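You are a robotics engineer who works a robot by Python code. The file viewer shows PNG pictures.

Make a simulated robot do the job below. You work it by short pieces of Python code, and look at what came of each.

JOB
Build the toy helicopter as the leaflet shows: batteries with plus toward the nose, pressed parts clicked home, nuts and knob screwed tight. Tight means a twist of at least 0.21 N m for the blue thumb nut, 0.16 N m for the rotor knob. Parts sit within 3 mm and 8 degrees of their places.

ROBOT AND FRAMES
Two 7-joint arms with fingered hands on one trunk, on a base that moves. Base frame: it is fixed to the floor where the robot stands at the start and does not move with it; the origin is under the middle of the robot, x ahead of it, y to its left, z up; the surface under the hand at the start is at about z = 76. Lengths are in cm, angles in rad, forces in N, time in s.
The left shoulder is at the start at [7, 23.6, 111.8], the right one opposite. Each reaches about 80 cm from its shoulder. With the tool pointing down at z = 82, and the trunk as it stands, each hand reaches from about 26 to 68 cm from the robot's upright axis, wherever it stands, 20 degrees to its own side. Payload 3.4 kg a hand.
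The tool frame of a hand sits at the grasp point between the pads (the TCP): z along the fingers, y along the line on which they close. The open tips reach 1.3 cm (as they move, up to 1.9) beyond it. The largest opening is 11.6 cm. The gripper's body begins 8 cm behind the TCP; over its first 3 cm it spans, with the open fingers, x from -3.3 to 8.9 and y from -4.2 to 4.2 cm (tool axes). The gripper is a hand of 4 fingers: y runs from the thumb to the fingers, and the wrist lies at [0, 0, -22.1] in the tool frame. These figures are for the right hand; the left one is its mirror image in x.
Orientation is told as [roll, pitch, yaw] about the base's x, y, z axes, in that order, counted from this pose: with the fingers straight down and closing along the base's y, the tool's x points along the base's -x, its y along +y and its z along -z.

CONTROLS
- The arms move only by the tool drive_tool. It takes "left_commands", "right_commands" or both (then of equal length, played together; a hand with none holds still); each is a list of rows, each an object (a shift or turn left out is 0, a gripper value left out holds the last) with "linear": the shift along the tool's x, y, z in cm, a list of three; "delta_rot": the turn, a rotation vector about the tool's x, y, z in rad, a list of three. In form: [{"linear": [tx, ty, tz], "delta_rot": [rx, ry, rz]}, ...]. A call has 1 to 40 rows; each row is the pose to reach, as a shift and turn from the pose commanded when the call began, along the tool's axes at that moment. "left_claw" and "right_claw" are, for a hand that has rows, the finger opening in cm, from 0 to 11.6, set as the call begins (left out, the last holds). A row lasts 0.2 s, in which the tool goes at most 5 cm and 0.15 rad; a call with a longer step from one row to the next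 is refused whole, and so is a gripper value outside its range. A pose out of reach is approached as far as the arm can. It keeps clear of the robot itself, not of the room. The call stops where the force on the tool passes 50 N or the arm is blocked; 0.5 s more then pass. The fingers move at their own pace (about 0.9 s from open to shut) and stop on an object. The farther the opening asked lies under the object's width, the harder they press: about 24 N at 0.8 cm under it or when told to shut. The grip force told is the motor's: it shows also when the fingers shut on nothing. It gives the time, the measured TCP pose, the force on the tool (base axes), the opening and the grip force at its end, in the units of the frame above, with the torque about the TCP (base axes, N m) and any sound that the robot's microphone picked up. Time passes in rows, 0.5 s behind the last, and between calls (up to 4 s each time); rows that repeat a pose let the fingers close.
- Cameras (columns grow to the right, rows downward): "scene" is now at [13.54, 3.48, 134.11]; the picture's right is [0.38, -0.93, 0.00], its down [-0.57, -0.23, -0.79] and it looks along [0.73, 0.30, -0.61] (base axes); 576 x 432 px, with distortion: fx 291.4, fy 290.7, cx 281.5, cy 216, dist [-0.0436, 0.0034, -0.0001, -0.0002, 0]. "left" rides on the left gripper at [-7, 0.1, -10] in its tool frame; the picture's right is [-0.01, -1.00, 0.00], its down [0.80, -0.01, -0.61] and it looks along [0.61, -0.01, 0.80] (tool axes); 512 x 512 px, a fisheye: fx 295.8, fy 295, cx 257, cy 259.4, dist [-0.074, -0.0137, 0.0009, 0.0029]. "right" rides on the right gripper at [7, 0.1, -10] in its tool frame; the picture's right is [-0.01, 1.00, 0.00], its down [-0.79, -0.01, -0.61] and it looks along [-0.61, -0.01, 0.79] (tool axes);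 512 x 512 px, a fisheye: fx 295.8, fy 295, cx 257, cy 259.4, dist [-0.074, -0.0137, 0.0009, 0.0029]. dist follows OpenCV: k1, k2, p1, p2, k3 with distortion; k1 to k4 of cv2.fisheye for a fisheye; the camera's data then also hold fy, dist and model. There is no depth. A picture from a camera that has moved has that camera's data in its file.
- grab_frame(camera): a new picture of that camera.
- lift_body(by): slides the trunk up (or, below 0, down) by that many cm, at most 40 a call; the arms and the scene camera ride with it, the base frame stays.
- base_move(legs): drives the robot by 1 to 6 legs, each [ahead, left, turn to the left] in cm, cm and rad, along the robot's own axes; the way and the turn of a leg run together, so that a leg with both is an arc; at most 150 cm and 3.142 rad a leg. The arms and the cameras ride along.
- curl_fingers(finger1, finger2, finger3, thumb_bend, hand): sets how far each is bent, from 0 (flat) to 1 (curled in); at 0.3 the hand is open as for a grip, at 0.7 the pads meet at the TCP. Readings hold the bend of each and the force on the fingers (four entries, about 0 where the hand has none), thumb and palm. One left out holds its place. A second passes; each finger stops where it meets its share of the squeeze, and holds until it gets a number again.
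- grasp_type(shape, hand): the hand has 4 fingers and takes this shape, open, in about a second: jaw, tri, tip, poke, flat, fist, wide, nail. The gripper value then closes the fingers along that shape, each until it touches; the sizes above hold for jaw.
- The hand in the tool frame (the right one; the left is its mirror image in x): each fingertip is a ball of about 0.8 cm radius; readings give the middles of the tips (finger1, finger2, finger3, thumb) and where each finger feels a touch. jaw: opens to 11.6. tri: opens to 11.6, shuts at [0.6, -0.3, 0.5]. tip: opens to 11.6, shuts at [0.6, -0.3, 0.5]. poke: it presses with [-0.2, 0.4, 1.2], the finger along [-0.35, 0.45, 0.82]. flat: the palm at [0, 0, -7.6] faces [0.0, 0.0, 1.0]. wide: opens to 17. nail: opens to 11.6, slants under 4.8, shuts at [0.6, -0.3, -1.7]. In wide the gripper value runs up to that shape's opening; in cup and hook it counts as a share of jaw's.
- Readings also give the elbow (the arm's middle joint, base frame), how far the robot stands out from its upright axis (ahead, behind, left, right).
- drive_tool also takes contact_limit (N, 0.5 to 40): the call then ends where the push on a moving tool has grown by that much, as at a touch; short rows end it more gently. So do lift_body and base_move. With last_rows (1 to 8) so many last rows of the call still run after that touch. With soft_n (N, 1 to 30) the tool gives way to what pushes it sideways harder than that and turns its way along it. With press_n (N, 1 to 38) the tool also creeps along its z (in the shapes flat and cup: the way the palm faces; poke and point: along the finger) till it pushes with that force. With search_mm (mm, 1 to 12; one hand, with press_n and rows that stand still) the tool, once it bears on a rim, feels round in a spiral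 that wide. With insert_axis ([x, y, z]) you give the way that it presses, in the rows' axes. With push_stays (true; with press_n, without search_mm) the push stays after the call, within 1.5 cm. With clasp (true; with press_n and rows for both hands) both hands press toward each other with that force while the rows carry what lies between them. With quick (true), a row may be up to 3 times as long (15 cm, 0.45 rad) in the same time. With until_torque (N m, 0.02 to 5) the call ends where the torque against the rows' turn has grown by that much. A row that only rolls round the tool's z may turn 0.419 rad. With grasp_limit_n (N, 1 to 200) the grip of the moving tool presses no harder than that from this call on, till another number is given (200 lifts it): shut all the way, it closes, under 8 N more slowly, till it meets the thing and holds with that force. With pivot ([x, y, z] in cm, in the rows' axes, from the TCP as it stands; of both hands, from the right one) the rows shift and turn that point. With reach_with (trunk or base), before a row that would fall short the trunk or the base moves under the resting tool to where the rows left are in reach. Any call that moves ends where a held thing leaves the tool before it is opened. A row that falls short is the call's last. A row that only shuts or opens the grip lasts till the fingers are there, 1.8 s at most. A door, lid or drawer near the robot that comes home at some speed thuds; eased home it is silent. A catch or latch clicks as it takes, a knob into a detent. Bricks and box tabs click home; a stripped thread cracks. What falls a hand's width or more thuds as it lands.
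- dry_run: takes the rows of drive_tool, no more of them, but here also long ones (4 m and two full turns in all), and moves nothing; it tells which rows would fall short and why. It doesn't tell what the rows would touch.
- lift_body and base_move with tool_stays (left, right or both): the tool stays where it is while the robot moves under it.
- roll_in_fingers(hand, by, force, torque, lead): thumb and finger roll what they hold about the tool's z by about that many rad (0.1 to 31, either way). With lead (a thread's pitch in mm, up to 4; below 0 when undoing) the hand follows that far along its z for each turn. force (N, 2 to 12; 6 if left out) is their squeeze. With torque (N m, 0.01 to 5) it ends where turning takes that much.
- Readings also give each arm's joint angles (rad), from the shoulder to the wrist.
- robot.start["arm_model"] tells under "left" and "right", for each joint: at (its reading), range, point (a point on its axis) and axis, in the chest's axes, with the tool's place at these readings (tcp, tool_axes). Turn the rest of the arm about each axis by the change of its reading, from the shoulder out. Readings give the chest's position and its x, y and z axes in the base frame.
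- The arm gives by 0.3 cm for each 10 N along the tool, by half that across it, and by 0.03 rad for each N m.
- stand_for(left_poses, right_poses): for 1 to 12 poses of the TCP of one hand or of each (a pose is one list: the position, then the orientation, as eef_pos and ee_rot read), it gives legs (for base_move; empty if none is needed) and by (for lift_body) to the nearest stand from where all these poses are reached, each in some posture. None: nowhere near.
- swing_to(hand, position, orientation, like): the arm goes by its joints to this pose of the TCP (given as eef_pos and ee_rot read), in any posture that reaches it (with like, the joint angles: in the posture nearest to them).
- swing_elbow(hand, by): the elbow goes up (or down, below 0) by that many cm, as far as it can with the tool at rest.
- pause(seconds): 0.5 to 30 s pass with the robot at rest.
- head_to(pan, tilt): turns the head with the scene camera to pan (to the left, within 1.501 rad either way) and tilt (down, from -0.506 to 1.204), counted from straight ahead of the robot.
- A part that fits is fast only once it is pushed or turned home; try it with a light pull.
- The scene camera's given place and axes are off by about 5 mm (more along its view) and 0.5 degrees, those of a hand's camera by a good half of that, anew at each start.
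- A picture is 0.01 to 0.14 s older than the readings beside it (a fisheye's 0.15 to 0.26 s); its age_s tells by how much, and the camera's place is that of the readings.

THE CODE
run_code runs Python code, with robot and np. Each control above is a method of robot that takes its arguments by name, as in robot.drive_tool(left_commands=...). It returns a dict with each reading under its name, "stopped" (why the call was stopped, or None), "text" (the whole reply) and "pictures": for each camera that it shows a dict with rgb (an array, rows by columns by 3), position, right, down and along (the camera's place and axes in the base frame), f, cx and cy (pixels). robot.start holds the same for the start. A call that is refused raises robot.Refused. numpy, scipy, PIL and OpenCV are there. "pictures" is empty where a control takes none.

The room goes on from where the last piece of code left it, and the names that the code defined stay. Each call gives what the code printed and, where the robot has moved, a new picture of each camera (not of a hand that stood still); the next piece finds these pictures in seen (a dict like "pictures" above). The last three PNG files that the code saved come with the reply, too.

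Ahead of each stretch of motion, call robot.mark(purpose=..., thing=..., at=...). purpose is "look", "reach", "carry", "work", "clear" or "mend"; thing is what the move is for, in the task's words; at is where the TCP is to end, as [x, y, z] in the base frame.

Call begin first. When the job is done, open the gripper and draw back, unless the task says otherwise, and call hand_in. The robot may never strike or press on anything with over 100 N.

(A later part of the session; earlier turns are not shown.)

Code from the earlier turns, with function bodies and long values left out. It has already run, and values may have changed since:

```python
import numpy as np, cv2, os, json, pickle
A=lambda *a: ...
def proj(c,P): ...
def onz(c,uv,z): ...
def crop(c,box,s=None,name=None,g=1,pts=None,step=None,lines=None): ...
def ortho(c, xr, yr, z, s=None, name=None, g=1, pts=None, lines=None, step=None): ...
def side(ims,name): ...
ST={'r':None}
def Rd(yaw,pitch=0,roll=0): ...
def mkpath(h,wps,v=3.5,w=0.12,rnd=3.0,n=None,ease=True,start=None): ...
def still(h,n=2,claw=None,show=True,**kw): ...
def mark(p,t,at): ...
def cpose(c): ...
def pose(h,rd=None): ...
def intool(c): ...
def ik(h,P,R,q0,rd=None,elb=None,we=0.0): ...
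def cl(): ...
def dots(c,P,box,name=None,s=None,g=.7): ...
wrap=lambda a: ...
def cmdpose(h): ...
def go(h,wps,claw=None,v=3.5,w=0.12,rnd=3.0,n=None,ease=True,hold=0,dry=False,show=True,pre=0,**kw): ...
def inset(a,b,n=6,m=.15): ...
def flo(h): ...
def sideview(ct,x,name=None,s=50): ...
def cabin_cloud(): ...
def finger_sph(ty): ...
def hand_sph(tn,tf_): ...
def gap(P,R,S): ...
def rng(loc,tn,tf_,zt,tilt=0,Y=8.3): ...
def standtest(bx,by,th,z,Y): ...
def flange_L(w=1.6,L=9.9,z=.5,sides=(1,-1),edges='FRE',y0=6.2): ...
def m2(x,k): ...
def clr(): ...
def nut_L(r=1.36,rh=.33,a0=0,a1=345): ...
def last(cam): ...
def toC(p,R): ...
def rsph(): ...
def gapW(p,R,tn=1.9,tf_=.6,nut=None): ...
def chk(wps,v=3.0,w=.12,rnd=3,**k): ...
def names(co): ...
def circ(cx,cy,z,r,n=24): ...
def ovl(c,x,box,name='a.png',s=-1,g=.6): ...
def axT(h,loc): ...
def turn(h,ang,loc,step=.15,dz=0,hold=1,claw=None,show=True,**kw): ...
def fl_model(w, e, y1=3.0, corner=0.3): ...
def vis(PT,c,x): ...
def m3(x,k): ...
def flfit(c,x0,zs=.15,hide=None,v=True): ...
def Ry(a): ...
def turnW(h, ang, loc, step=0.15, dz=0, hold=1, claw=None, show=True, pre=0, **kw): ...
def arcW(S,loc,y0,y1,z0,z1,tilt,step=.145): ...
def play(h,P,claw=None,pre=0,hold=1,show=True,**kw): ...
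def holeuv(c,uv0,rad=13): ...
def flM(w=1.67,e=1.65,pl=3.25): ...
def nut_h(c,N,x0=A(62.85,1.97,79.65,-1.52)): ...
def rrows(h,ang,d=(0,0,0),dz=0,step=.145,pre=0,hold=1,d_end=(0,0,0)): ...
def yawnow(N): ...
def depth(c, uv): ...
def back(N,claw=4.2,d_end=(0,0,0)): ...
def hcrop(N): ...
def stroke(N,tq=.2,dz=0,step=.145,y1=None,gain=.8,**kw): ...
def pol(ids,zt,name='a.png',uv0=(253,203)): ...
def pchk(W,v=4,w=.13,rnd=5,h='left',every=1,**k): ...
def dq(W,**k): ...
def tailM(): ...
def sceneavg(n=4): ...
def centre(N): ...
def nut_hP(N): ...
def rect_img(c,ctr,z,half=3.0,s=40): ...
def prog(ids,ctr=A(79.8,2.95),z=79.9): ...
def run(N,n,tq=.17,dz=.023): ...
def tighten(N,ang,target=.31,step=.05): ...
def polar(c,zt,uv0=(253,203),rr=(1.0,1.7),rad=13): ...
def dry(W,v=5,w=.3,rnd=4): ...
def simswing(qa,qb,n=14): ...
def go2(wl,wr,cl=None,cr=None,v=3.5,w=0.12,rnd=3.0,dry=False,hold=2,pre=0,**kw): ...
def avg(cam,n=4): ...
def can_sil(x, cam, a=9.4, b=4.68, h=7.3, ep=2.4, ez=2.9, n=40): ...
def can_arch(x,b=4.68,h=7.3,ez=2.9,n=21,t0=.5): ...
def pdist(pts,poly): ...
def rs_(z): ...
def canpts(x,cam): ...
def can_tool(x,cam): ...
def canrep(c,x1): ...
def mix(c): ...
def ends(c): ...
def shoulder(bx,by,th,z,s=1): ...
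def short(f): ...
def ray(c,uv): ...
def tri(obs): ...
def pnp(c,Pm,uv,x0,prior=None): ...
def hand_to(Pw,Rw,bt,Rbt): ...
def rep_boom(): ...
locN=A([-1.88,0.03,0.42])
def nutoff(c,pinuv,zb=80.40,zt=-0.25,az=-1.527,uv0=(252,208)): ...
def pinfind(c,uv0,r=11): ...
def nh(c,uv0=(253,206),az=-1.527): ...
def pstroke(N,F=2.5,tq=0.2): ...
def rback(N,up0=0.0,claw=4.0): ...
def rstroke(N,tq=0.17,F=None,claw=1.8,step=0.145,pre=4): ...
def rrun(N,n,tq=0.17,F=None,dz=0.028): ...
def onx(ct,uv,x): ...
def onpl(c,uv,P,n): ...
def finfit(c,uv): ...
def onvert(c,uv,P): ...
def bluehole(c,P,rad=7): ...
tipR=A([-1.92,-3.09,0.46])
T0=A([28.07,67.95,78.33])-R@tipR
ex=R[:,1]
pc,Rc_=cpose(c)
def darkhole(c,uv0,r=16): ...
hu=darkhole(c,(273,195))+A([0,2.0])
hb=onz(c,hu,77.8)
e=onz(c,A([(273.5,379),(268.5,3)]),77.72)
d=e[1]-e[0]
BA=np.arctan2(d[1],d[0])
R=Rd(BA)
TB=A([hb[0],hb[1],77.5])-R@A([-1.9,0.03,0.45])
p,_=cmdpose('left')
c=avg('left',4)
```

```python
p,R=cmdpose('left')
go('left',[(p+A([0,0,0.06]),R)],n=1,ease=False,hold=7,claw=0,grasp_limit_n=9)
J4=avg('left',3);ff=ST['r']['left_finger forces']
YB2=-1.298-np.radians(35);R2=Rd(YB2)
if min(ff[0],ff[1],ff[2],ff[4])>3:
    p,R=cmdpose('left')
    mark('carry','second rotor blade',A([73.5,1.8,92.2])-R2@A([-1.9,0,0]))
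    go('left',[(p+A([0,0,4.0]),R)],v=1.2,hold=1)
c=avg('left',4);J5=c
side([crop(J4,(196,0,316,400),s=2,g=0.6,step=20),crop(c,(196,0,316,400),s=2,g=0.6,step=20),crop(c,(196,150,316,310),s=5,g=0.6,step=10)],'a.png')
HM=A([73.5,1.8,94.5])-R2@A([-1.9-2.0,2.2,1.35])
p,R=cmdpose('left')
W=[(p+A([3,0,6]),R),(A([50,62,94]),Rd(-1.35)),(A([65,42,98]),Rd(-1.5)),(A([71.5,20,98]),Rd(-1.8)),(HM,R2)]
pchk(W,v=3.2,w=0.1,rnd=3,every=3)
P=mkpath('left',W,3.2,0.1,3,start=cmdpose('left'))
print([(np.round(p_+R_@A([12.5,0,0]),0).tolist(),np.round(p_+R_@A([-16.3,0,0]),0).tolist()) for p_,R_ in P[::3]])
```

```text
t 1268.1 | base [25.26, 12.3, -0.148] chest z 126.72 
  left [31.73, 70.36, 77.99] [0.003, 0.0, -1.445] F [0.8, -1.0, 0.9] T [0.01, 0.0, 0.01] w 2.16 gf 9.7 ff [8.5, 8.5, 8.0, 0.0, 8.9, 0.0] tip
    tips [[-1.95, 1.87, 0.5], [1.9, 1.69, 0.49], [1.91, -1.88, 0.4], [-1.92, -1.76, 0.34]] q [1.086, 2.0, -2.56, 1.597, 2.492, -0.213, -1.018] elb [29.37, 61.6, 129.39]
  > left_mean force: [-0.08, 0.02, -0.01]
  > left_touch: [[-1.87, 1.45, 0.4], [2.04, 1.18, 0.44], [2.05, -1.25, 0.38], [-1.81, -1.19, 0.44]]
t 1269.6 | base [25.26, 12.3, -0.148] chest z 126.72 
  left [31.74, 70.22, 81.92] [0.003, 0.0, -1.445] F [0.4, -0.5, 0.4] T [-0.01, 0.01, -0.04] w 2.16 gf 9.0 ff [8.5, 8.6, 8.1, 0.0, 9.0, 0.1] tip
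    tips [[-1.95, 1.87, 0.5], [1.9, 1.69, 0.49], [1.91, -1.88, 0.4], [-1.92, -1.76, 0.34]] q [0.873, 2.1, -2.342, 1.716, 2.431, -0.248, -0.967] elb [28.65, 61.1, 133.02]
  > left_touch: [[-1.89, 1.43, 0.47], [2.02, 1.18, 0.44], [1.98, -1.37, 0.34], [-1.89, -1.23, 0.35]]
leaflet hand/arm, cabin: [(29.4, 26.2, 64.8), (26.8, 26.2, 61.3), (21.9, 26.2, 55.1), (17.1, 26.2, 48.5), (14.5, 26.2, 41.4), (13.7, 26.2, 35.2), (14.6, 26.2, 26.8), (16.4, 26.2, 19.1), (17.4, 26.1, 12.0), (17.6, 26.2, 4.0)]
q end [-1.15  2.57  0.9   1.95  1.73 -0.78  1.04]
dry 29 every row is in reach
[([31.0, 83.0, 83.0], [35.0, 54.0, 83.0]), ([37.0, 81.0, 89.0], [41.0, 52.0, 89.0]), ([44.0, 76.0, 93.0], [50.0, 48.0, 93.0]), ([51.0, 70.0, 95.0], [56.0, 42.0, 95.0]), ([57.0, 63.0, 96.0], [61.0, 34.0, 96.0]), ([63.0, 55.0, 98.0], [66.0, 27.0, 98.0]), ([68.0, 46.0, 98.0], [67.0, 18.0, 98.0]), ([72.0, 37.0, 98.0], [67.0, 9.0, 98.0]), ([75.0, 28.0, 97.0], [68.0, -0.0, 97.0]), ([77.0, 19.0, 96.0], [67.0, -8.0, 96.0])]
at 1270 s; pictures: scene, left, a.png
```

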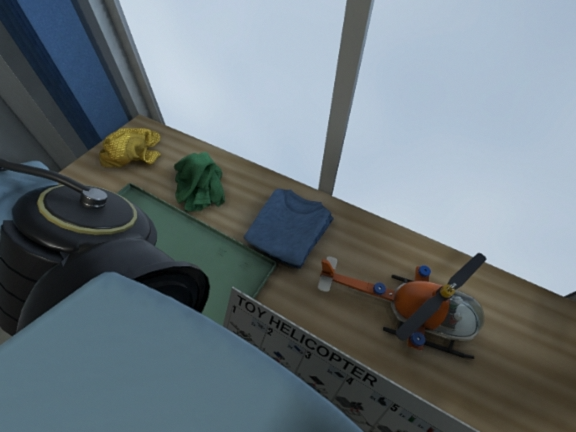

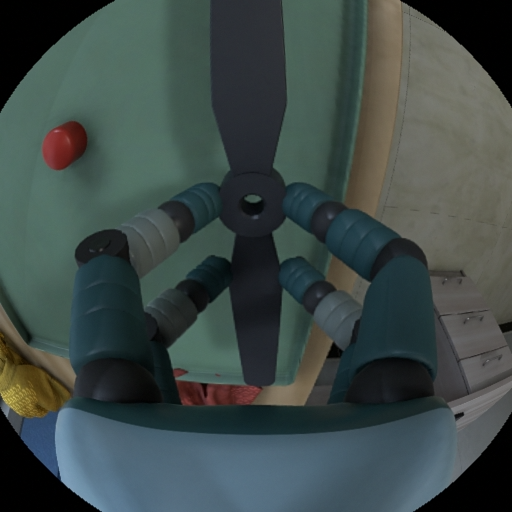

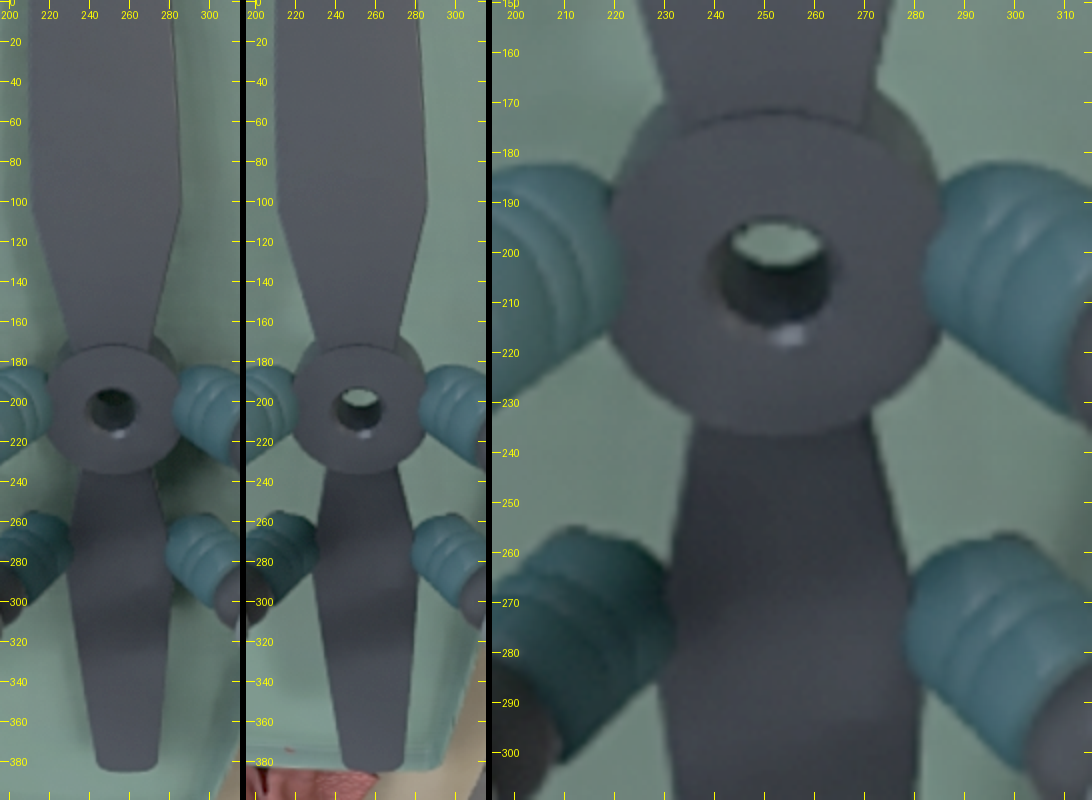

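```python
P=mkpath('left',W,3.2,0.1,3,start=cmdpose('left'));q=A(ST['r']['left_joint angles'])
for k,(p_,R_) in enumerate(P):
    s=ik('left',p_,R_,q);q=s[0]
    if k%3==0: print(np.round(p_),np.round(q,2),np.round(s[1:],2) if len(s)==2 else [np.round(x,2) for x in s[1:]])
```

```text
[33. 70. 83.] [ 0.78  2.12 -2.24  1.76  2.41 -0.26 -0.92] [np.float64(0.0), array([[ 34.41,  28.3 , 126.74],
       [ 35.4 ,  34.92, 126.74],
       [ 33.46,  42.27, 129.8 ],
       [ 29.19,  60.61, 134.33],
       [ 29.86,  65.55, 125.52],
       [ 32.59,  70.2 , 105.6 ],
       [ 32.6 ,  70.21, 100.1 ]])]
[39. 68. 89.] [ 0.41  2.23 -1.81  1.97  2.35 -0.3  -0.65] [np.float64(0.0), array([[ 34.41,  28.3 , 126.74],
       [ 35.4 ,  34.92, 126.74],
       [ 34.37,  41.6 , 131.39],
       [ 32.47,  58.86, 139.94],
       [ 34.35,  63.74, 131.27],
       [ 38.62,  68.14, 111.56],
       [ 38.62,  68.15, 106.06]])]
[47. 64. 93.] [ 0.07  2.31 -1.38  2.12  2.33 -0.3  -0.31] [np.float64(0.0), array([[ 34.41,  28.3 , 126.74],
       [ 35.4 ,  34.92, 126.74],
       [ 35.89,  40.95, 132.27],
       [ 38.02,  56.82, 143.15],
       [ 41.19,  60.94, 134.46],
       [ 46.51,  63.88, 114.74],
       [ 46.51,  63.88, 109.24]])]
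[53. 58. 95.] [-0.18  2.44 -0.99  2.23  2.36 -0.29 -0.03] [np.float64(0.0), array([[ 34.41,  28.3 , 126.74],
       [ 35.4 ,  34.92, 126.74],
       [ 37.26,  40.  , 132.9 ],
       [ 43.16,  53.5 , 145.46],
       [ 47.35,  56.52, 136.74],
       [ 53.14,  57.81, 116.98],
       [ 53.14,  57.81, 111.48]])]
[59. 50. 96.] [-0.34  2.57 -0.62  2.29  2.35 -0.31  0.25] [np.float64(0.0), array([[ 34.41,  28.3 , 126.74],
       [ 35.4 ,  34.92, 126.74],
       [ 38.34,  38.99, 133.22],
       [ 47.28,  49.62, 146.71],
       [ 52.42,  51.06, 138.1 ],
       [ 58.76,  50.31, 118.48],
       [ 58.76,  50.31, 112.98]])]
[64. 43. 98.] [-0.44  2.57 -0.25  2.23  2.21 -0.48  0.59] [np.float64(0.0), array([[ 34.41,  28.3 , 126.74],
       [ 35.4 ,  34.92, 126.74],
       [ 38.92,  38.9 , 132.98],
       [ 49.58,  48.46, 146.01],
       [ 55.96,  47.49, 138.21],
       [ 64.28,  42.75, 119.93],
       [ 64.28,  42.76, 114.43]])]
[67. 34. 98.] [-0.63  2.57  0.14  2.15  2.07 -0.63  0.84] [np.float64(0.0), array([[ 34.41,  28.3 , 126.74],
       [ 35.4 ,  34.92, 126.74],
       [ 40.06,  38.73, 132.3 ],
       [ 53.3 ,  46.96, 143.79],
       [ 59.61,  43.28, 136.78],
       [ 67.39,  33.87, 120.14],
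       [ 67.39,  33.88, 114.64]])]
[70. 25. 98.] [-0.93  2.57  0.59  1.97  1.93 -0.87  0.98] [np.float64(0.0), array([[ 34.41,  28.3 , 126.74],
       [ 35.4 ,  34.92, 126.74],
       [ 41.52,  38.51, 130.84],
       [ 57.73,  45.29, 138.98],
       [ 63.53,  39.08, 133.48],
       [ 70.08,  24.76, 120.14],
       [ 70.09,  24.76, 114.64]])]
[72. 16. 97.] [-1.15  2.57  0.88  1.89  1.78 -0.95  1.02] [np.float64(3.2), array([[ 34.41,  28.3 , 126.74],
       [ 35.4 ,  34.92, 126.74],
       [ 42.27,  38.4 , 129.55],
       [ 59.86,  44.44, 134.91],
       [ 65.05,  36.85, 130.67],
       [ 70.17,  19.67, 120.44],
       [ 70.4 ,  19.12, 114.97]])]
[73.  7. 96.] [-1.15  2.57  0.9   1.95  1.73 -0.78  1.04] [np.float64(9.12), array([[ 34.41,  28.3 , 126.74],
       [ 35.4 ,  34.92, 126.74],
       [ 42.27,  38.4 , 129.55],
       [ 59.86,  44.41, 134.96],
       [ 64.56,  36.51, 130.72],
       [ 68.57,  18.96, 120.62],
       [ 69.08,  17.51, 115.34]])]
at 1270 s; pictures: none, as the robot has not moved
```

```python
go('left',W,v=3.2,w=0.1,rnd=3,hold=2)
c=avg('left',6);J6=c;print(cl(),proj(c,A([73.5,1.8,93.3])))
crop(c,(146,90,316,260),s=5,g=0.7,step=10,name='a.png')
```

```text
t 1277.3 | base [25.26, 12.3, -0.148] chest z 126.69 
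  left [72.73, 6.42, 95.73] [0.0, 0.006, -1.906] F [-0.2, 0.7, 0.6] T [-0.01, 0.0, 0.05] w 1.96 gf 8.9 ff [8.0, 7.7, 7.3, 0.0, 8.3, 0.0] tip
    tips [[-1.89, 1.9, 0.43], [1.92, 1.75, 0.39], [1.91, -1.8, 0.46], [-1.92, -1.78, 0.56]] q [1.159, 0.229, -1.311, 1.424, 1.145, -1.663, 0.935] elb [61.01, 34.68, 116.32]
  > left_mean force: [0.0, -0.06, -0.19]
  > left_touch: [[-1.88, 1.37, 0.36], [1.89, 1.16, 0.38], [2.02, -1.34, 0.33], [-1.92, -1.14, 0.5]]
18.2 [206.267 140.204]
at 1277 s; pictures: scene, left, a.png
```

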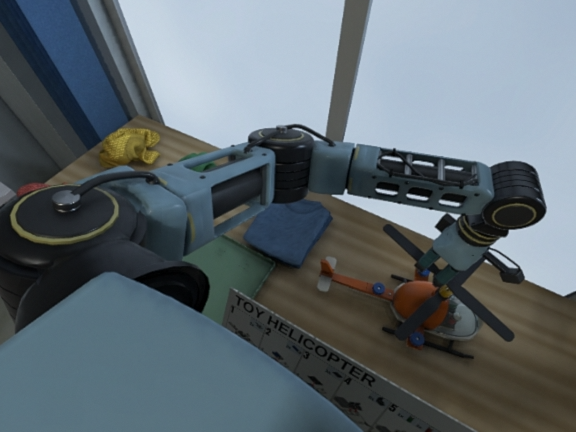

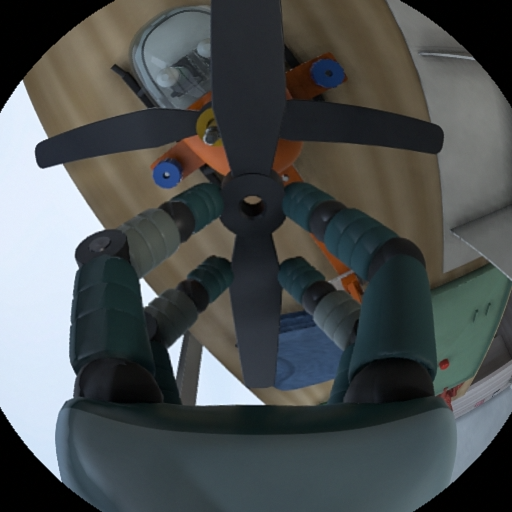

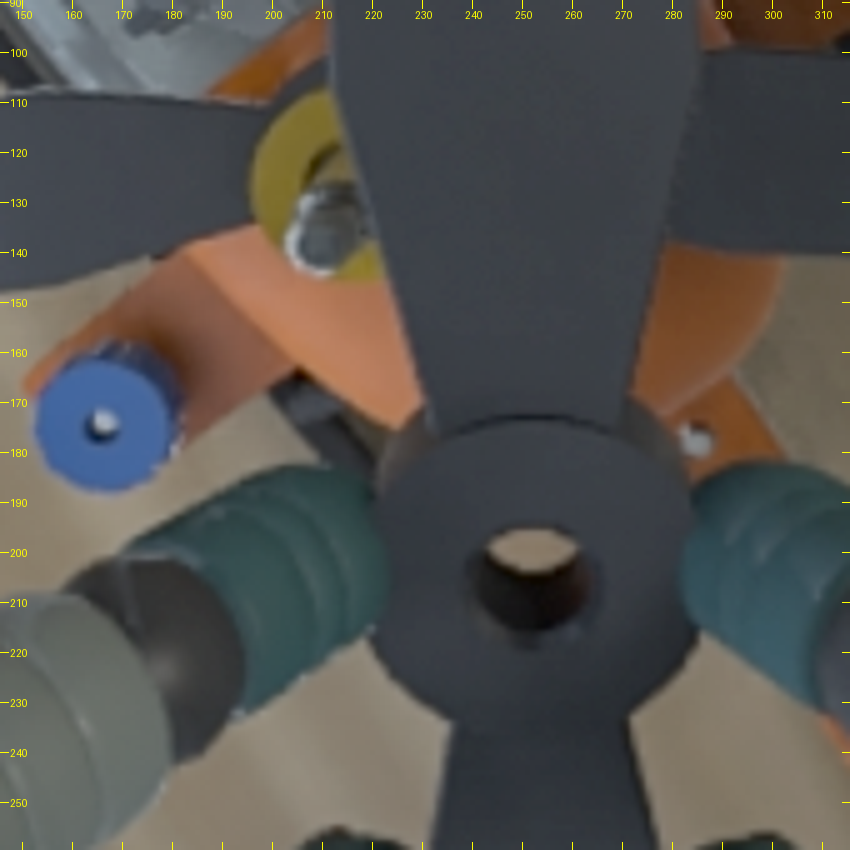

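```python
pc,Rc_=cpose(c);ct=intool(c)
ht=onz(ct,(252.2,207.0),-0.02)
d_=ray(ct,(259,388.3));o_=ct['position']
ts=np.linspace(15,30,3001);Pts=o_+ts[:,None]*d_;k=np.argmin(abs(np.linalg.norm(Pts-ht,axis=1)-14.3));endp=Pts[k]
ct4=intool(J4);ht4=onz(ct4,(252.7,205.8),-0.05);Pts=ct4['position']+ts[:,None]*ray(ct4,(258.5,385));k=np.argmin(abs(np.linalg.norm(Pts-ht4,axis=1)-14.3));end4=Pts[k]
print(ht,endp,'floor',ht4,end4)
pit=((endp-ht)[2]-(end4-ht4)[2])/14.3;yw=np.arctan2(-(endp-ht)[1],(endp-ht)[0]);print('pitch change',pit,'yaw in hand',yw)
PN=onz(c,(166.3,174.3),81.5);SN=bluehole(c,onz(c,(328,73),81.5));d=PN-SN;azh=np.arctan2(d[1],d[0])-np.pi/2
e=onz(c,A([(36,155.5),(443,140)]),89.1);d=e[0]-e[1];b1=np.arctan2(d[1],d[0]);print('heli',azh,'blade1 rel',np.degrees(b1-azh),np.linalg.norm(d))
MT=onz(c,(209,139),93.3);print('mast',MT,'nut mid+1.75',(PN+SN)/2+1.75*A([np.cos(azh),np.sin(azh),0]))
```

```text
[-1.839  0.081 -0.02 ] [12.451 -0.363 -0.226] floor [-1.907  0.062 -0.05 ] [12.388 -0.326  0.03 ]
pitch change -0.020060792998670772 yaw in hand 0.031029629164119665
heli -1.305779770638162 blade1 rel 56.672023540267176 28.910935104856907
mast [73.368  1.793 93.3  ] nut mid+1.75 [73.457  1.71  81.5  ]
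at 1277 s; pictures: none, as the robot has not moved
```

```python
hbt=ht+A([0.027,0,1.35]);R2=Rd(-1.936,-0.016)
T=MT+A([0,0,0.45])-R2@hbt
go('left',[(T,R2)],v=1.0,hold=2)
c=avg('left',5);J7=c;pc,Rc_=cpose(c)
sh1=bluehole(c,SN)-SN;print('shift',sh1,'hub bottom',pc+Rc_@hbt)
e2=onz(c,proj(c,e),89.1);off=MT+sh1*0.75-(pc+Rc_@hbt);print('off',off)
dots(c,np.vstack([e,SN,PN]),(20,60,500,260),name='a.png',s=3)
```

```text
t 1278.7 | base [25.26, 12.3, -0.148] chest z 126.69 
  left [73.8, 3.68, 95.14] [-0.004, -0.017, -1.929] F [0.4, -0.4, -0.8] T [0.04, 0.01, 0.02] w 2.03 gf 8.7 ff [9.0, 7.9, 7.2, 0.0, 9.5, 0.0] tip
    tips [[-1.89, 1.9, 0.43], [1.92, 1.75, 0.39], [1.91, -1.8, 0.46], [-1.88, -1.68, 0.47]] q [1.169, 0.127, -1.309, 1.267, 1.141, -1.621, 0.862] elb [60.63, 31.86, 116.56]
  > left_mean force: [-0.09, 0.04, -0.1]
  > left_touch: [[-1.9, 1.41, 0.37], [1.86, 1.22, 0.42], [1.99, -1.27, 0.38], [-1.89, -1.18, 0.55]]
shift [ 0.191 -0.208  0.   ] hub bottom [73.375  1.718 93.774]
off [ 0.137 -0.081 -0.474]
at 1279 s; pictures: scene, left, a.png
```

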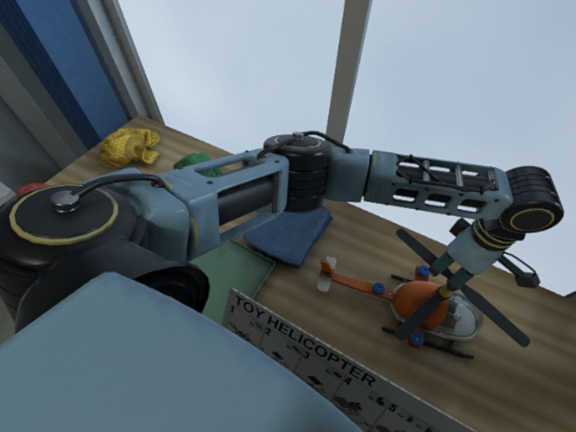

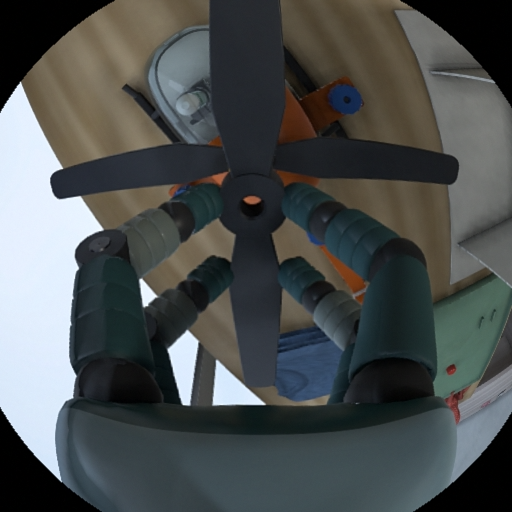

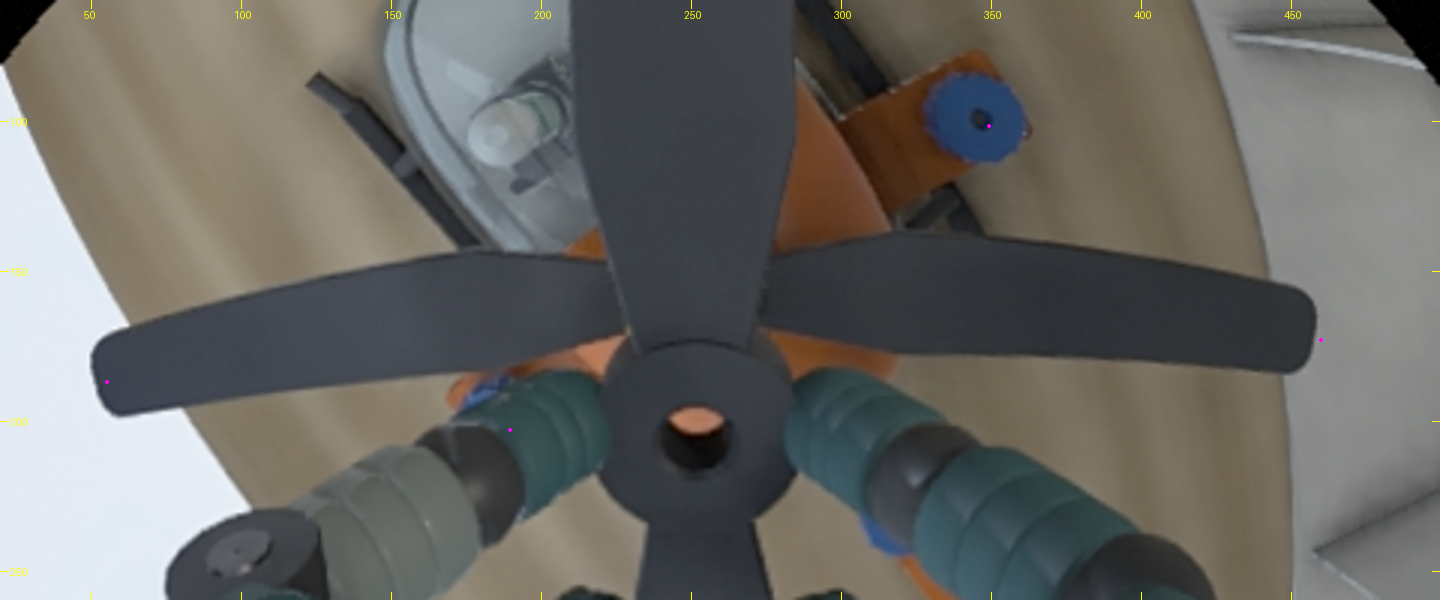

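```python
p,R=cmdpose('left');dd=A([0.2,-0.13,0])
go('left',[(p+dd+A([0,0,-0.2]),R),(p+dd+A([0.03,-0.03,-3.15]),R)],v=0.3,rnd=0,ease=False,hold=2,contact_limit=2.0)
c=avg('left',4);pc,Rc_=cpose(c);print('hub bottom',pc+Rc_@hbt)
crop(c,(196,150,316,290),s=6,g=0.6,step=10,name='a.png')
```

```text
t 1280.7 | base [25.26, 12.29, -0.148] chest z 126.74 | STOP: stopped in row 7 (left hand): the force on the tool changed by as much as was asked; the commanded pose now li
  left [73.99, 3.58, 93.71] [-0.003, -0.018, -1.932] F [-0.4, 0.2, 0.5] T [-0.02, 0.0, -0.02] w 2.01 gf 9.1 ff [8.0, 6.8, 6.7, 0.0, 8.5, 0.0] tip
    tips [[-1.92, 1.7, 0.46], [1.95, 1.49, 0.46], [1.9, -1.64, 0.42], [-1.9, -1.59, 0.3]] q [1.15, 0.115, -1.319, 1.234, 1.124, -1.595, 0.845] elb [60.36, 31.58, 116.44]
  > left_touch: [[-1.87, 1.37, 0.38], [1.88, 1.2, 0.36], [2.05, -1.29, 0.45], [-1.96, -1.21, 0.36]]
hub bottom [73.476  1.634 92.514]
at 1281 s; pictures: scene, left, a.png
```

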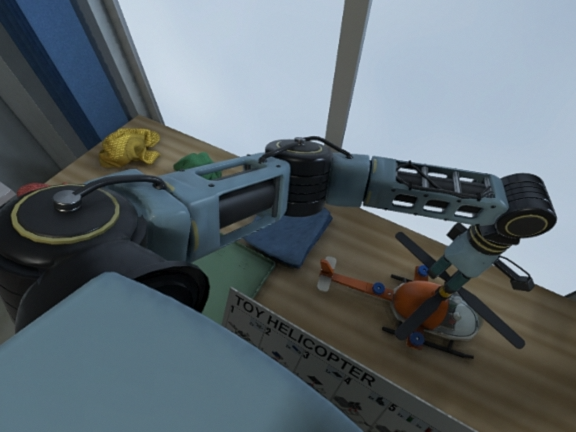

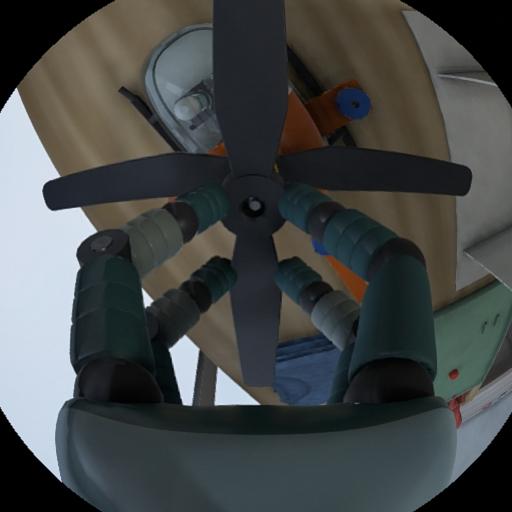

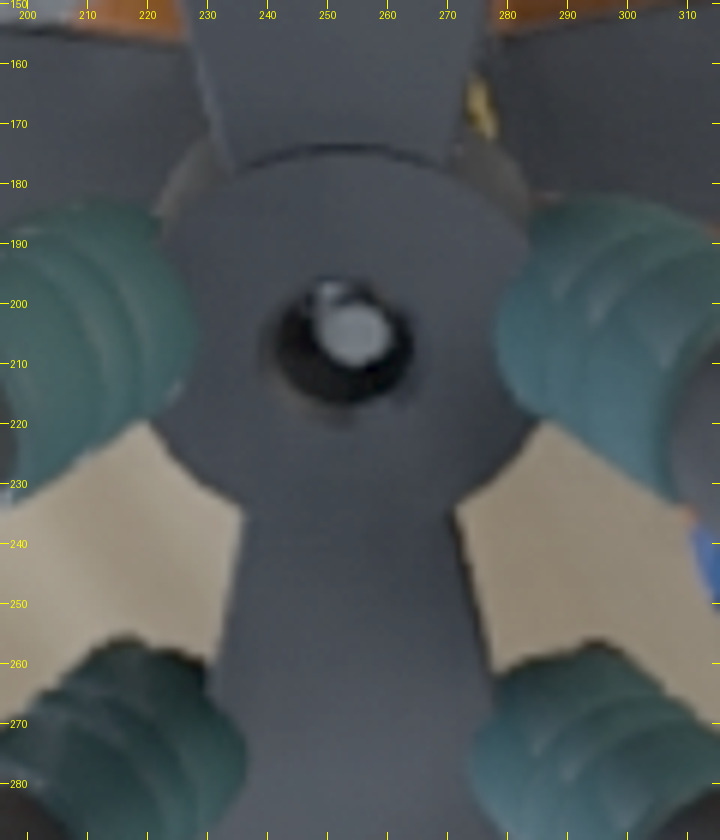

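```python
p,R=cmdpose('left');dd=-0.1*R[:,1]
go('left',[(p+dd+A([0,0,-0.05]),R),(p+dd+A([0,0,-1.9]),R)],v=0.25,rnd=0,ease=False,hold=2,contact_limit=2.5)
c=avg('left',4);pc,Rc_=cpose(c);print('hub bottom',pc+Rc_@hbt)
crop(c,(196,150,316,290),s=6,g=0.6,step=10,name='a.png')
```

```text
t 1281.9 | base [25.26, 12.3, -0.148] chest z 126.74 | STOP: stopped in row 3 (left hand): the force on the tool changed by as much as was asked; the commanded pose now li
  left [73.96, 3.58, 93.72] [-0.003, -0.018, -1.932] F [-1.9, -0.6, -0.7] T [-0.03, 0.03, 0.01] w 2.01 gf 9.1 ff [7.6, 6.6, 6.8, 0.1, 8.8, 0.1] tip
    tips [[-1.92, 1.7, 0.46], [1.95, 1.49, 0.46], [1.9, -1.64, 0.42], [-1.9, -1.59, 0.3]] q [1.148, 0.112, -1.318, 1.23, 1.121, -1.593, 0.843] elb [60.49, 31.58, 116.09]
  > left_touch: [[-1.87, 1.26, 0.38], [1.9, 1.19, 0.33], [2.02, -1.27, 0.41], [-1.93, -1.13, 0.37]]
hub bottom [73.44   1.582 92.542]
at 1282 s; pictures: scene, a.png
```

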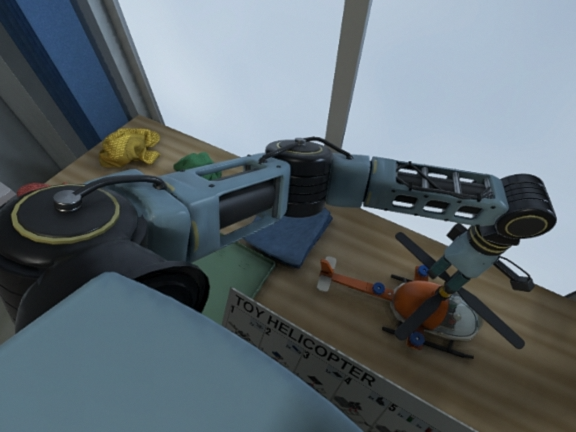

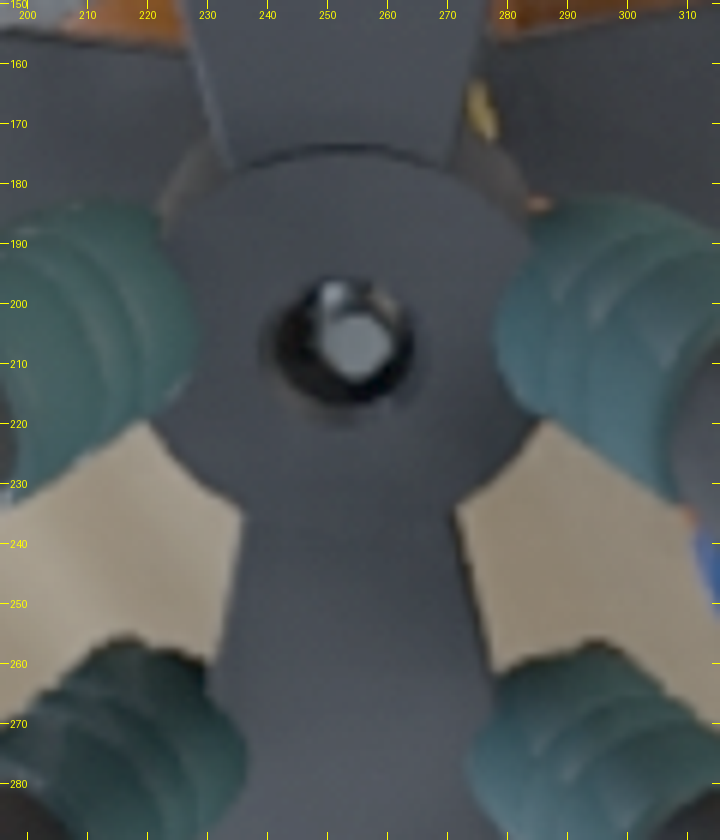

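```python
p,R=cmdpose('left');dd=-0.17*R[:,1]
go('left',[(p+dd+A([0,0,0.0]),R),(p+dd+A([0,0,-1.9]),R)],v=0.17,rnd=0,ease=False,hold=2,contact_limit=4)
c=avg('left',4);pc,Rc_=cpose(c);print('hub bottom',pc+Rc_@hbt)
crop(c,(196,150,316,290),s=6,g=0.6,step=10,name='a.png')
```

```text
t 1284.8 | base [25.26, 12.3, -0.148] chest z 126.74 | STOP: stopped in row 12 (left hand): the force on the tool changed by as much as was asked; the commanded pose now l
  left [73.88, 3.57, 92.31] [-0.003, -0.018, -1.93] F [-0.3, -1.8, 0.2] T [-0.02, -0.01, 0.03] w 2.03 gf 8.8 ff [8.7, 7.3, 6.9, 0.0, 8.3, 0.0] tip
    tips [[-1.92, 1.7, 0.46], [1.95, 1.49, 0.46], [1.9, -1.64, 0.42], [-1.9, -1.59, 0.3]] q [1.127, 0.113, -1.326, 1.225, 1.105, -1.573, 0.84] elb [60.48, 31.74, 115.72]
  > left_touch: [[-1.97, 1.37, 0.38], [1.84, 1.17, 0.42], [1.99, -1.3, 0.37], [-1.89, -1.26, 0.37]]
hub bottom [73.239  1.554 91.056]
at 1285 s; pictures: scene, left, a.png
```

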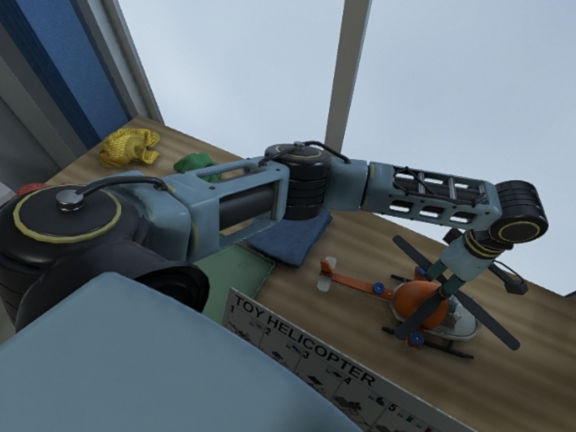

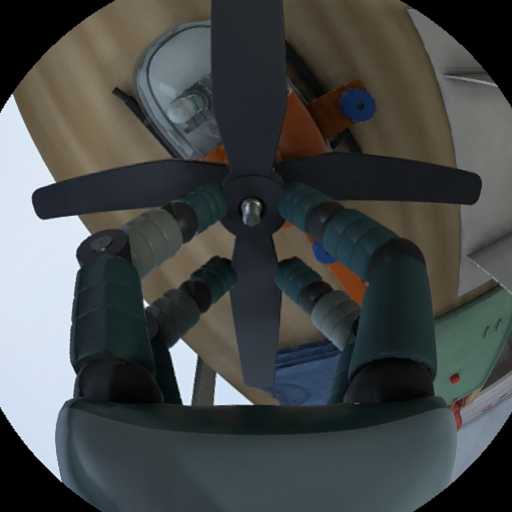

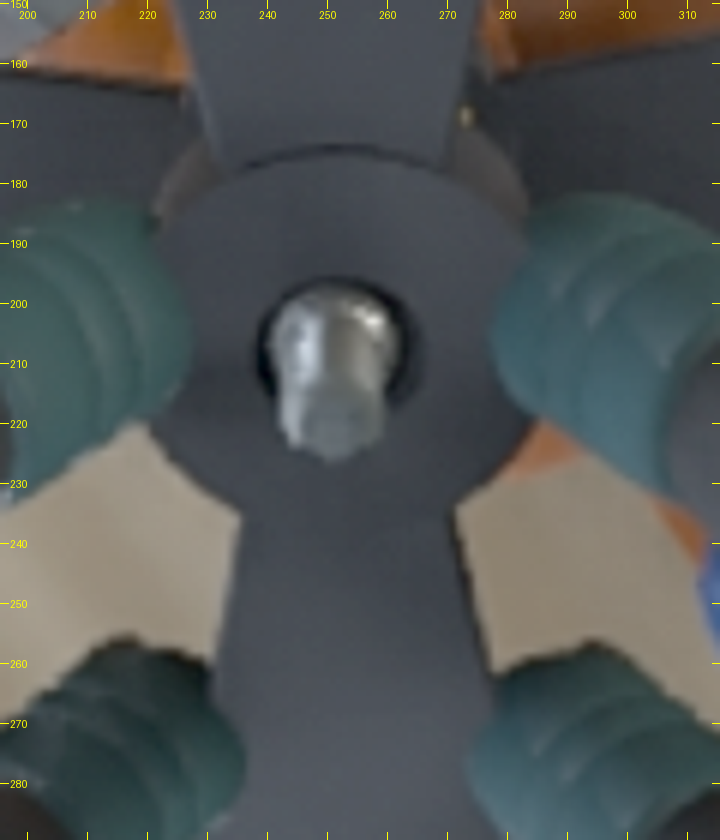

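```python
p,R=pose('left')
mark('clear','second rotor blade',p+A([0,2,7]))
still('left',3,claw=4.6,show=False);print(ST['r']['left_finger forces'],ST['r']['left_gripper_width'])
p,R=cmdpose('left')
go('left',[(p+A([0,0,4.0]),R),(p+A([0.3,2.5,7.5]),Rd(-1.85))],v=2.5,rnd=1.2,hold=1)
c=avg('left',4);J9=c
side([ortho(c,(56,92),(-16,20),91.5,s=22,g=0.7,step=2),crop(avg('right',4),(190,330,310,400),s=5,g=0.7)],'a.png')
```

```text
[0.0, 0.0, 0.1, 0.0, 0.0, 0.1] 4.61
t 1287.9 | base [25.26, 12.3, -0.148] chest z 126.78 
  left [74.32, 6.08, 99.97] [0.003, -0.002, -1.856] F [-0.5, 0.2, 0.5] T [-0.02, 0.02, 0.0] w 4.61 gf 0.0 ff [0.0, 0.0, 0.0, 0.0, 0.1, 0.0] tip
    tips [[-1.92, 3.09, 0.33], [1.94, 3.1, 0.51], [1.95, -3.12, 0.35], [-1.88, -3.04, 0.39]] q [1.206, 0.202, -1.23, 1.391, 1.161, -1.744, 0.953] elb [61.91, 34.02, 118.03]
at 1288 s; pictures: scene, left, a.png
```

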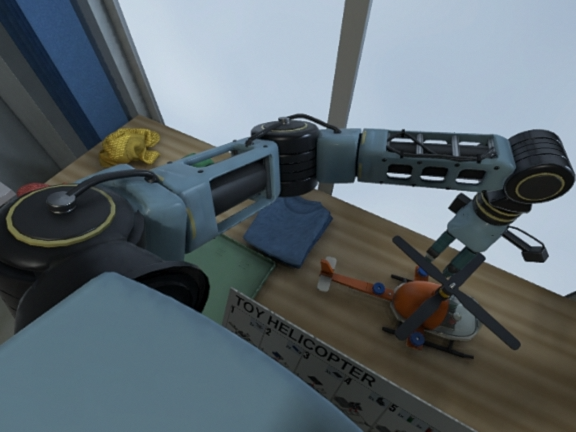

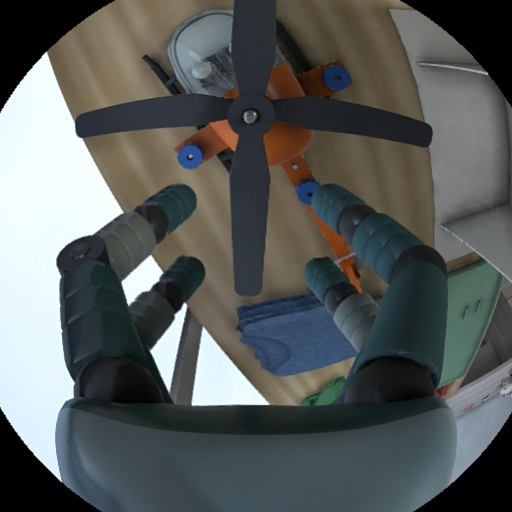

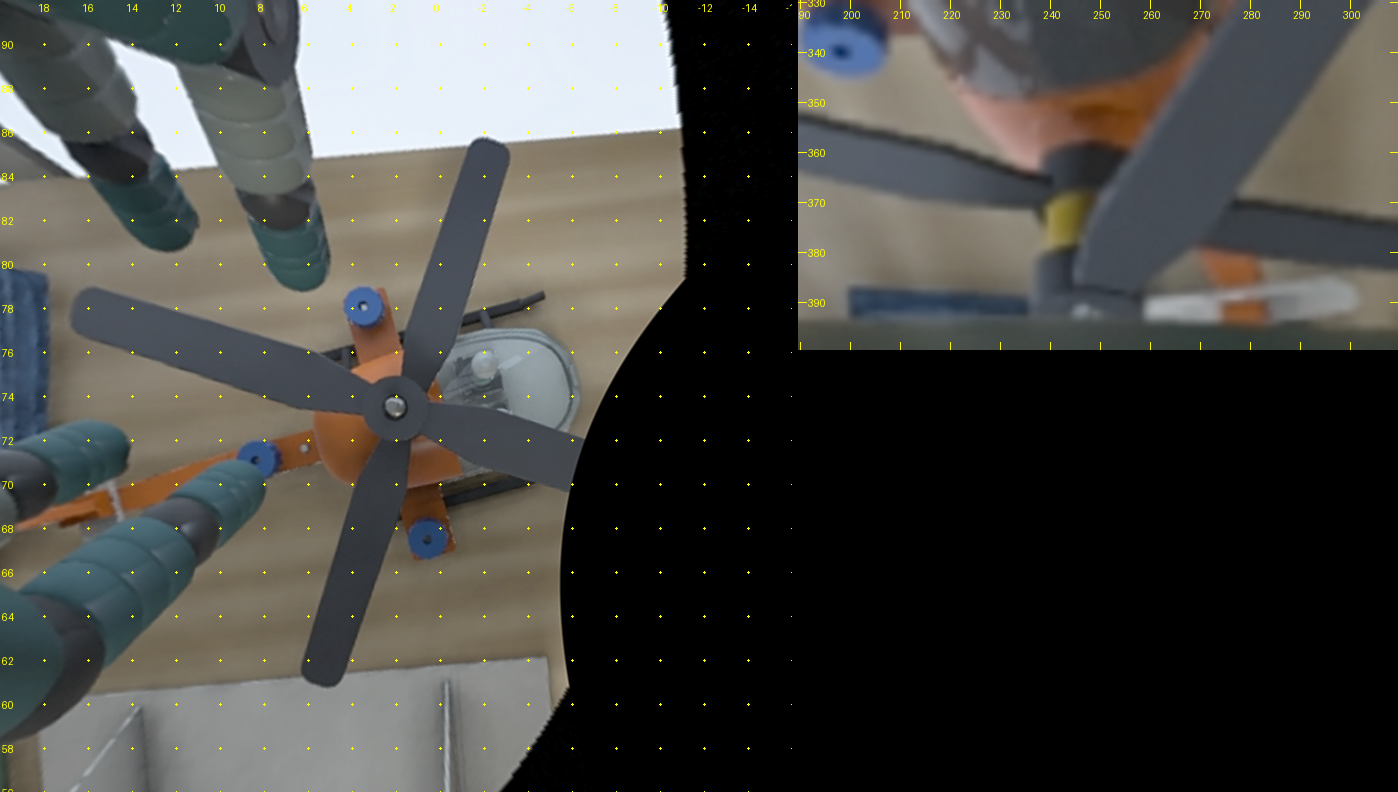

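```python
def angles(c,b1uv,b2uv,pn0=A([81.2,5.7,81.5]),sn0=A([65.3,1.1,81.5])):
    PN=bluehole(c,pn0);SN=bluehole(c,sn0);d=PN-SN;azh=np.arctan2(d[1],d[0])-np.pi/2
    e=onz(c,A(b1uv),89.1);d=e[0]-e[1];b1=np.arctan2(d[1],d[0])
    e=onz(c,A(b2uv),92.1);d=e[0]-e[1];b2=np.arctan2(d[1],d[0])
    print('heli',round(azh,3),'b1',np.degrees(wrap(b1-azh)).round(1),'b2',np.degrees(wrap(b2-azh)).round(1),((PN+SN)/2).round(2));return azh
angles(c,[(75.5,126.5),(433,135)],[(255.3,3),(248.3,295)])
KN=A([43.65,67.5,77.6]);R=Rd(-0.25);TK=KN-R@locN
mark('reach','red rotor knob',TK)
W=[(A([69,26,99]),Rd(-1.3)),(A([57,53,94]),Rd(-0.7)),(TK+A([0,0,5.5]),R)]
pchk(W,v=4.2,w=0.13,rnd=5,every=3)
go('left',W,claw=4.2,v=4.2,w=0.13,rnd=5,hold=2)
c=avg('left',5);G0=c
crop(c,(206,110,306,220),s=7,g=0.8,step=10,name='a.png')
```

```text
heli -1.302 b1 57.0 b2 -32.8 [73.11  3.58 81.5 ]
leaflet hand/arm, cabin: [(18.8, 19.0, 7.5), (17.1, 20.2, 16.8), (13.4, 23.7, 24.5), (12.2, 23.8, 33.8), (16.3, 26.1, 43.3), (22.0, 26.2, 51.3), (28.6, 26.2, 59.6)]
q end [ 0.87  2.09 -2.03  1.86  1.72 -0.46  1.04]
dry 20 every row is in reach
t 1293.5 | base [25.26, 12.3, -0.148] chest z 126.82 
  left [41.53, 67.98, 83.72] [-0.005, 0.004, -0.245] F [-0.5, -0.2, -0.7] T [-0.02, -0.02, 0.0] w 4.1 gf 0.0 ff [0.1, 0.0, 0.0, 0.1, 0.0, 0.0] tip
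    tips [[-1.87, 2.95, 0.5], [1.82, 2.88, 0.44], [1.92, -2.92, 0.45], [-1.89, -2.95, 0.52]] q [0.702, 2.051, -1.965, 1.843, 1.878, -0.363, 0.956] elb [31.94, 61.02, 133.94]
  > left_mean force: [-0.24, 0.17, -0.19]
at 1293 s; pictures: scene, left, a.png
```

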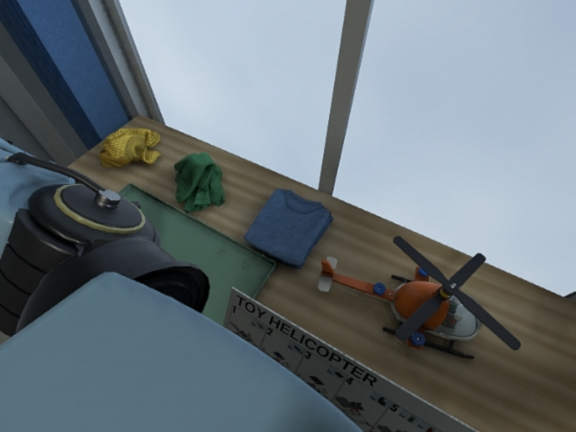

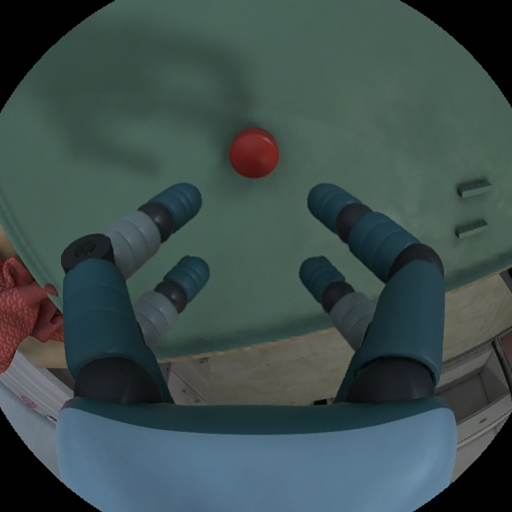

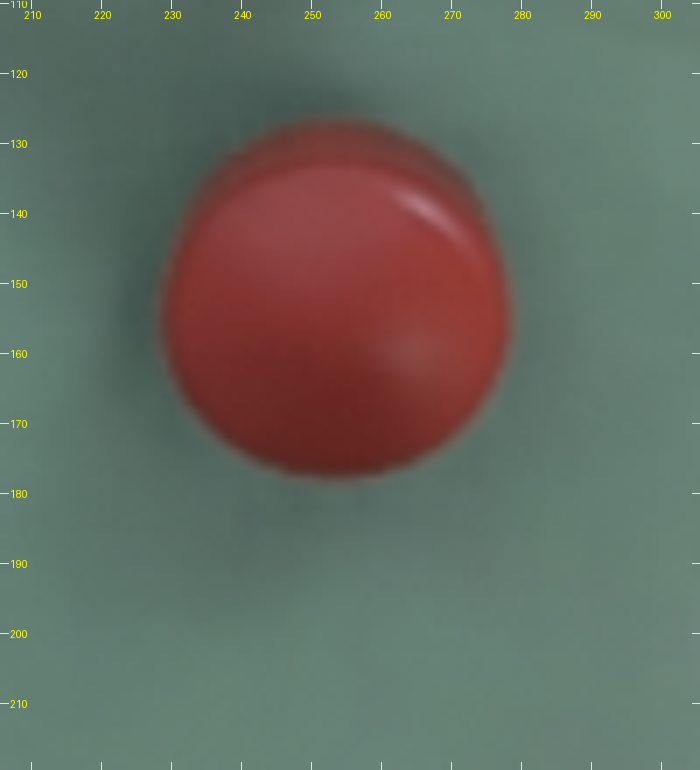

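```python
bf=onz(c,(253.8,126.3),76.45);tf=onvert(c,(253.8,133),bf);hK=tf[2]-76.45
L=onz(c,(228.3,155),76.45+hK);Rr=onz(c,(279,155),76.45+hK);fr=onz(c,(253.6,133),76.45+hK);bk=onz(c,(253.6,178),76.45+hK)
rK=np.linalg.norm(L-Rr)/2;q=(fr+bk)/2;print(hK,rK,np.linalg.norm(fr-bk)/2,q,(L+Rr)/2)
R=Rd(-0.25);TK=A([q[0],q[1],77.62])-R@A([-1.9,0.03,0.45])
go('left',[(TK+A([0,0,2.5]),R),(TK,R)],v=1.5,rnd=1,hold=2,contact_limit=2.5)
c=avg('left',4);G1=c
crop(c,(196,150,316,260),s=6,g=0.8,step=10,name='a.png')
```

```text
1.8376905616609491 1.375620375936399 1.340882681621666 [43.846 67.226 78.288] [43.916 67.206 78.288]
t 1296.3 | base [25.26, 12.3, -0.148] chest z 126.82 
  left [41.79, 67.97, 78.16] [0.0, -0.001, -0.246] F [0.6, -0.1, 0.2] T [-0.02, 0.02, -0.01] w 4.1 gf 0.0 ff [0.0, 0.0, 0.0, 0.0, 0.0, 0.0] tip
    tips [[-1.87, 2.95, 0.5], [1.82, 2.88, 0.44], [1.92, -2.92, 0.45], [-1.89, -2.95, 0.52]] q [0.745, 1.845, -2.107, 1.686, 1.955, -0.237, 0.934] elb [34.82, 62.31, 129.64]
  > left_mean force: [0.17, 0.05, -0.25]
at 1296 s; pictures: scene, left, a.png
```

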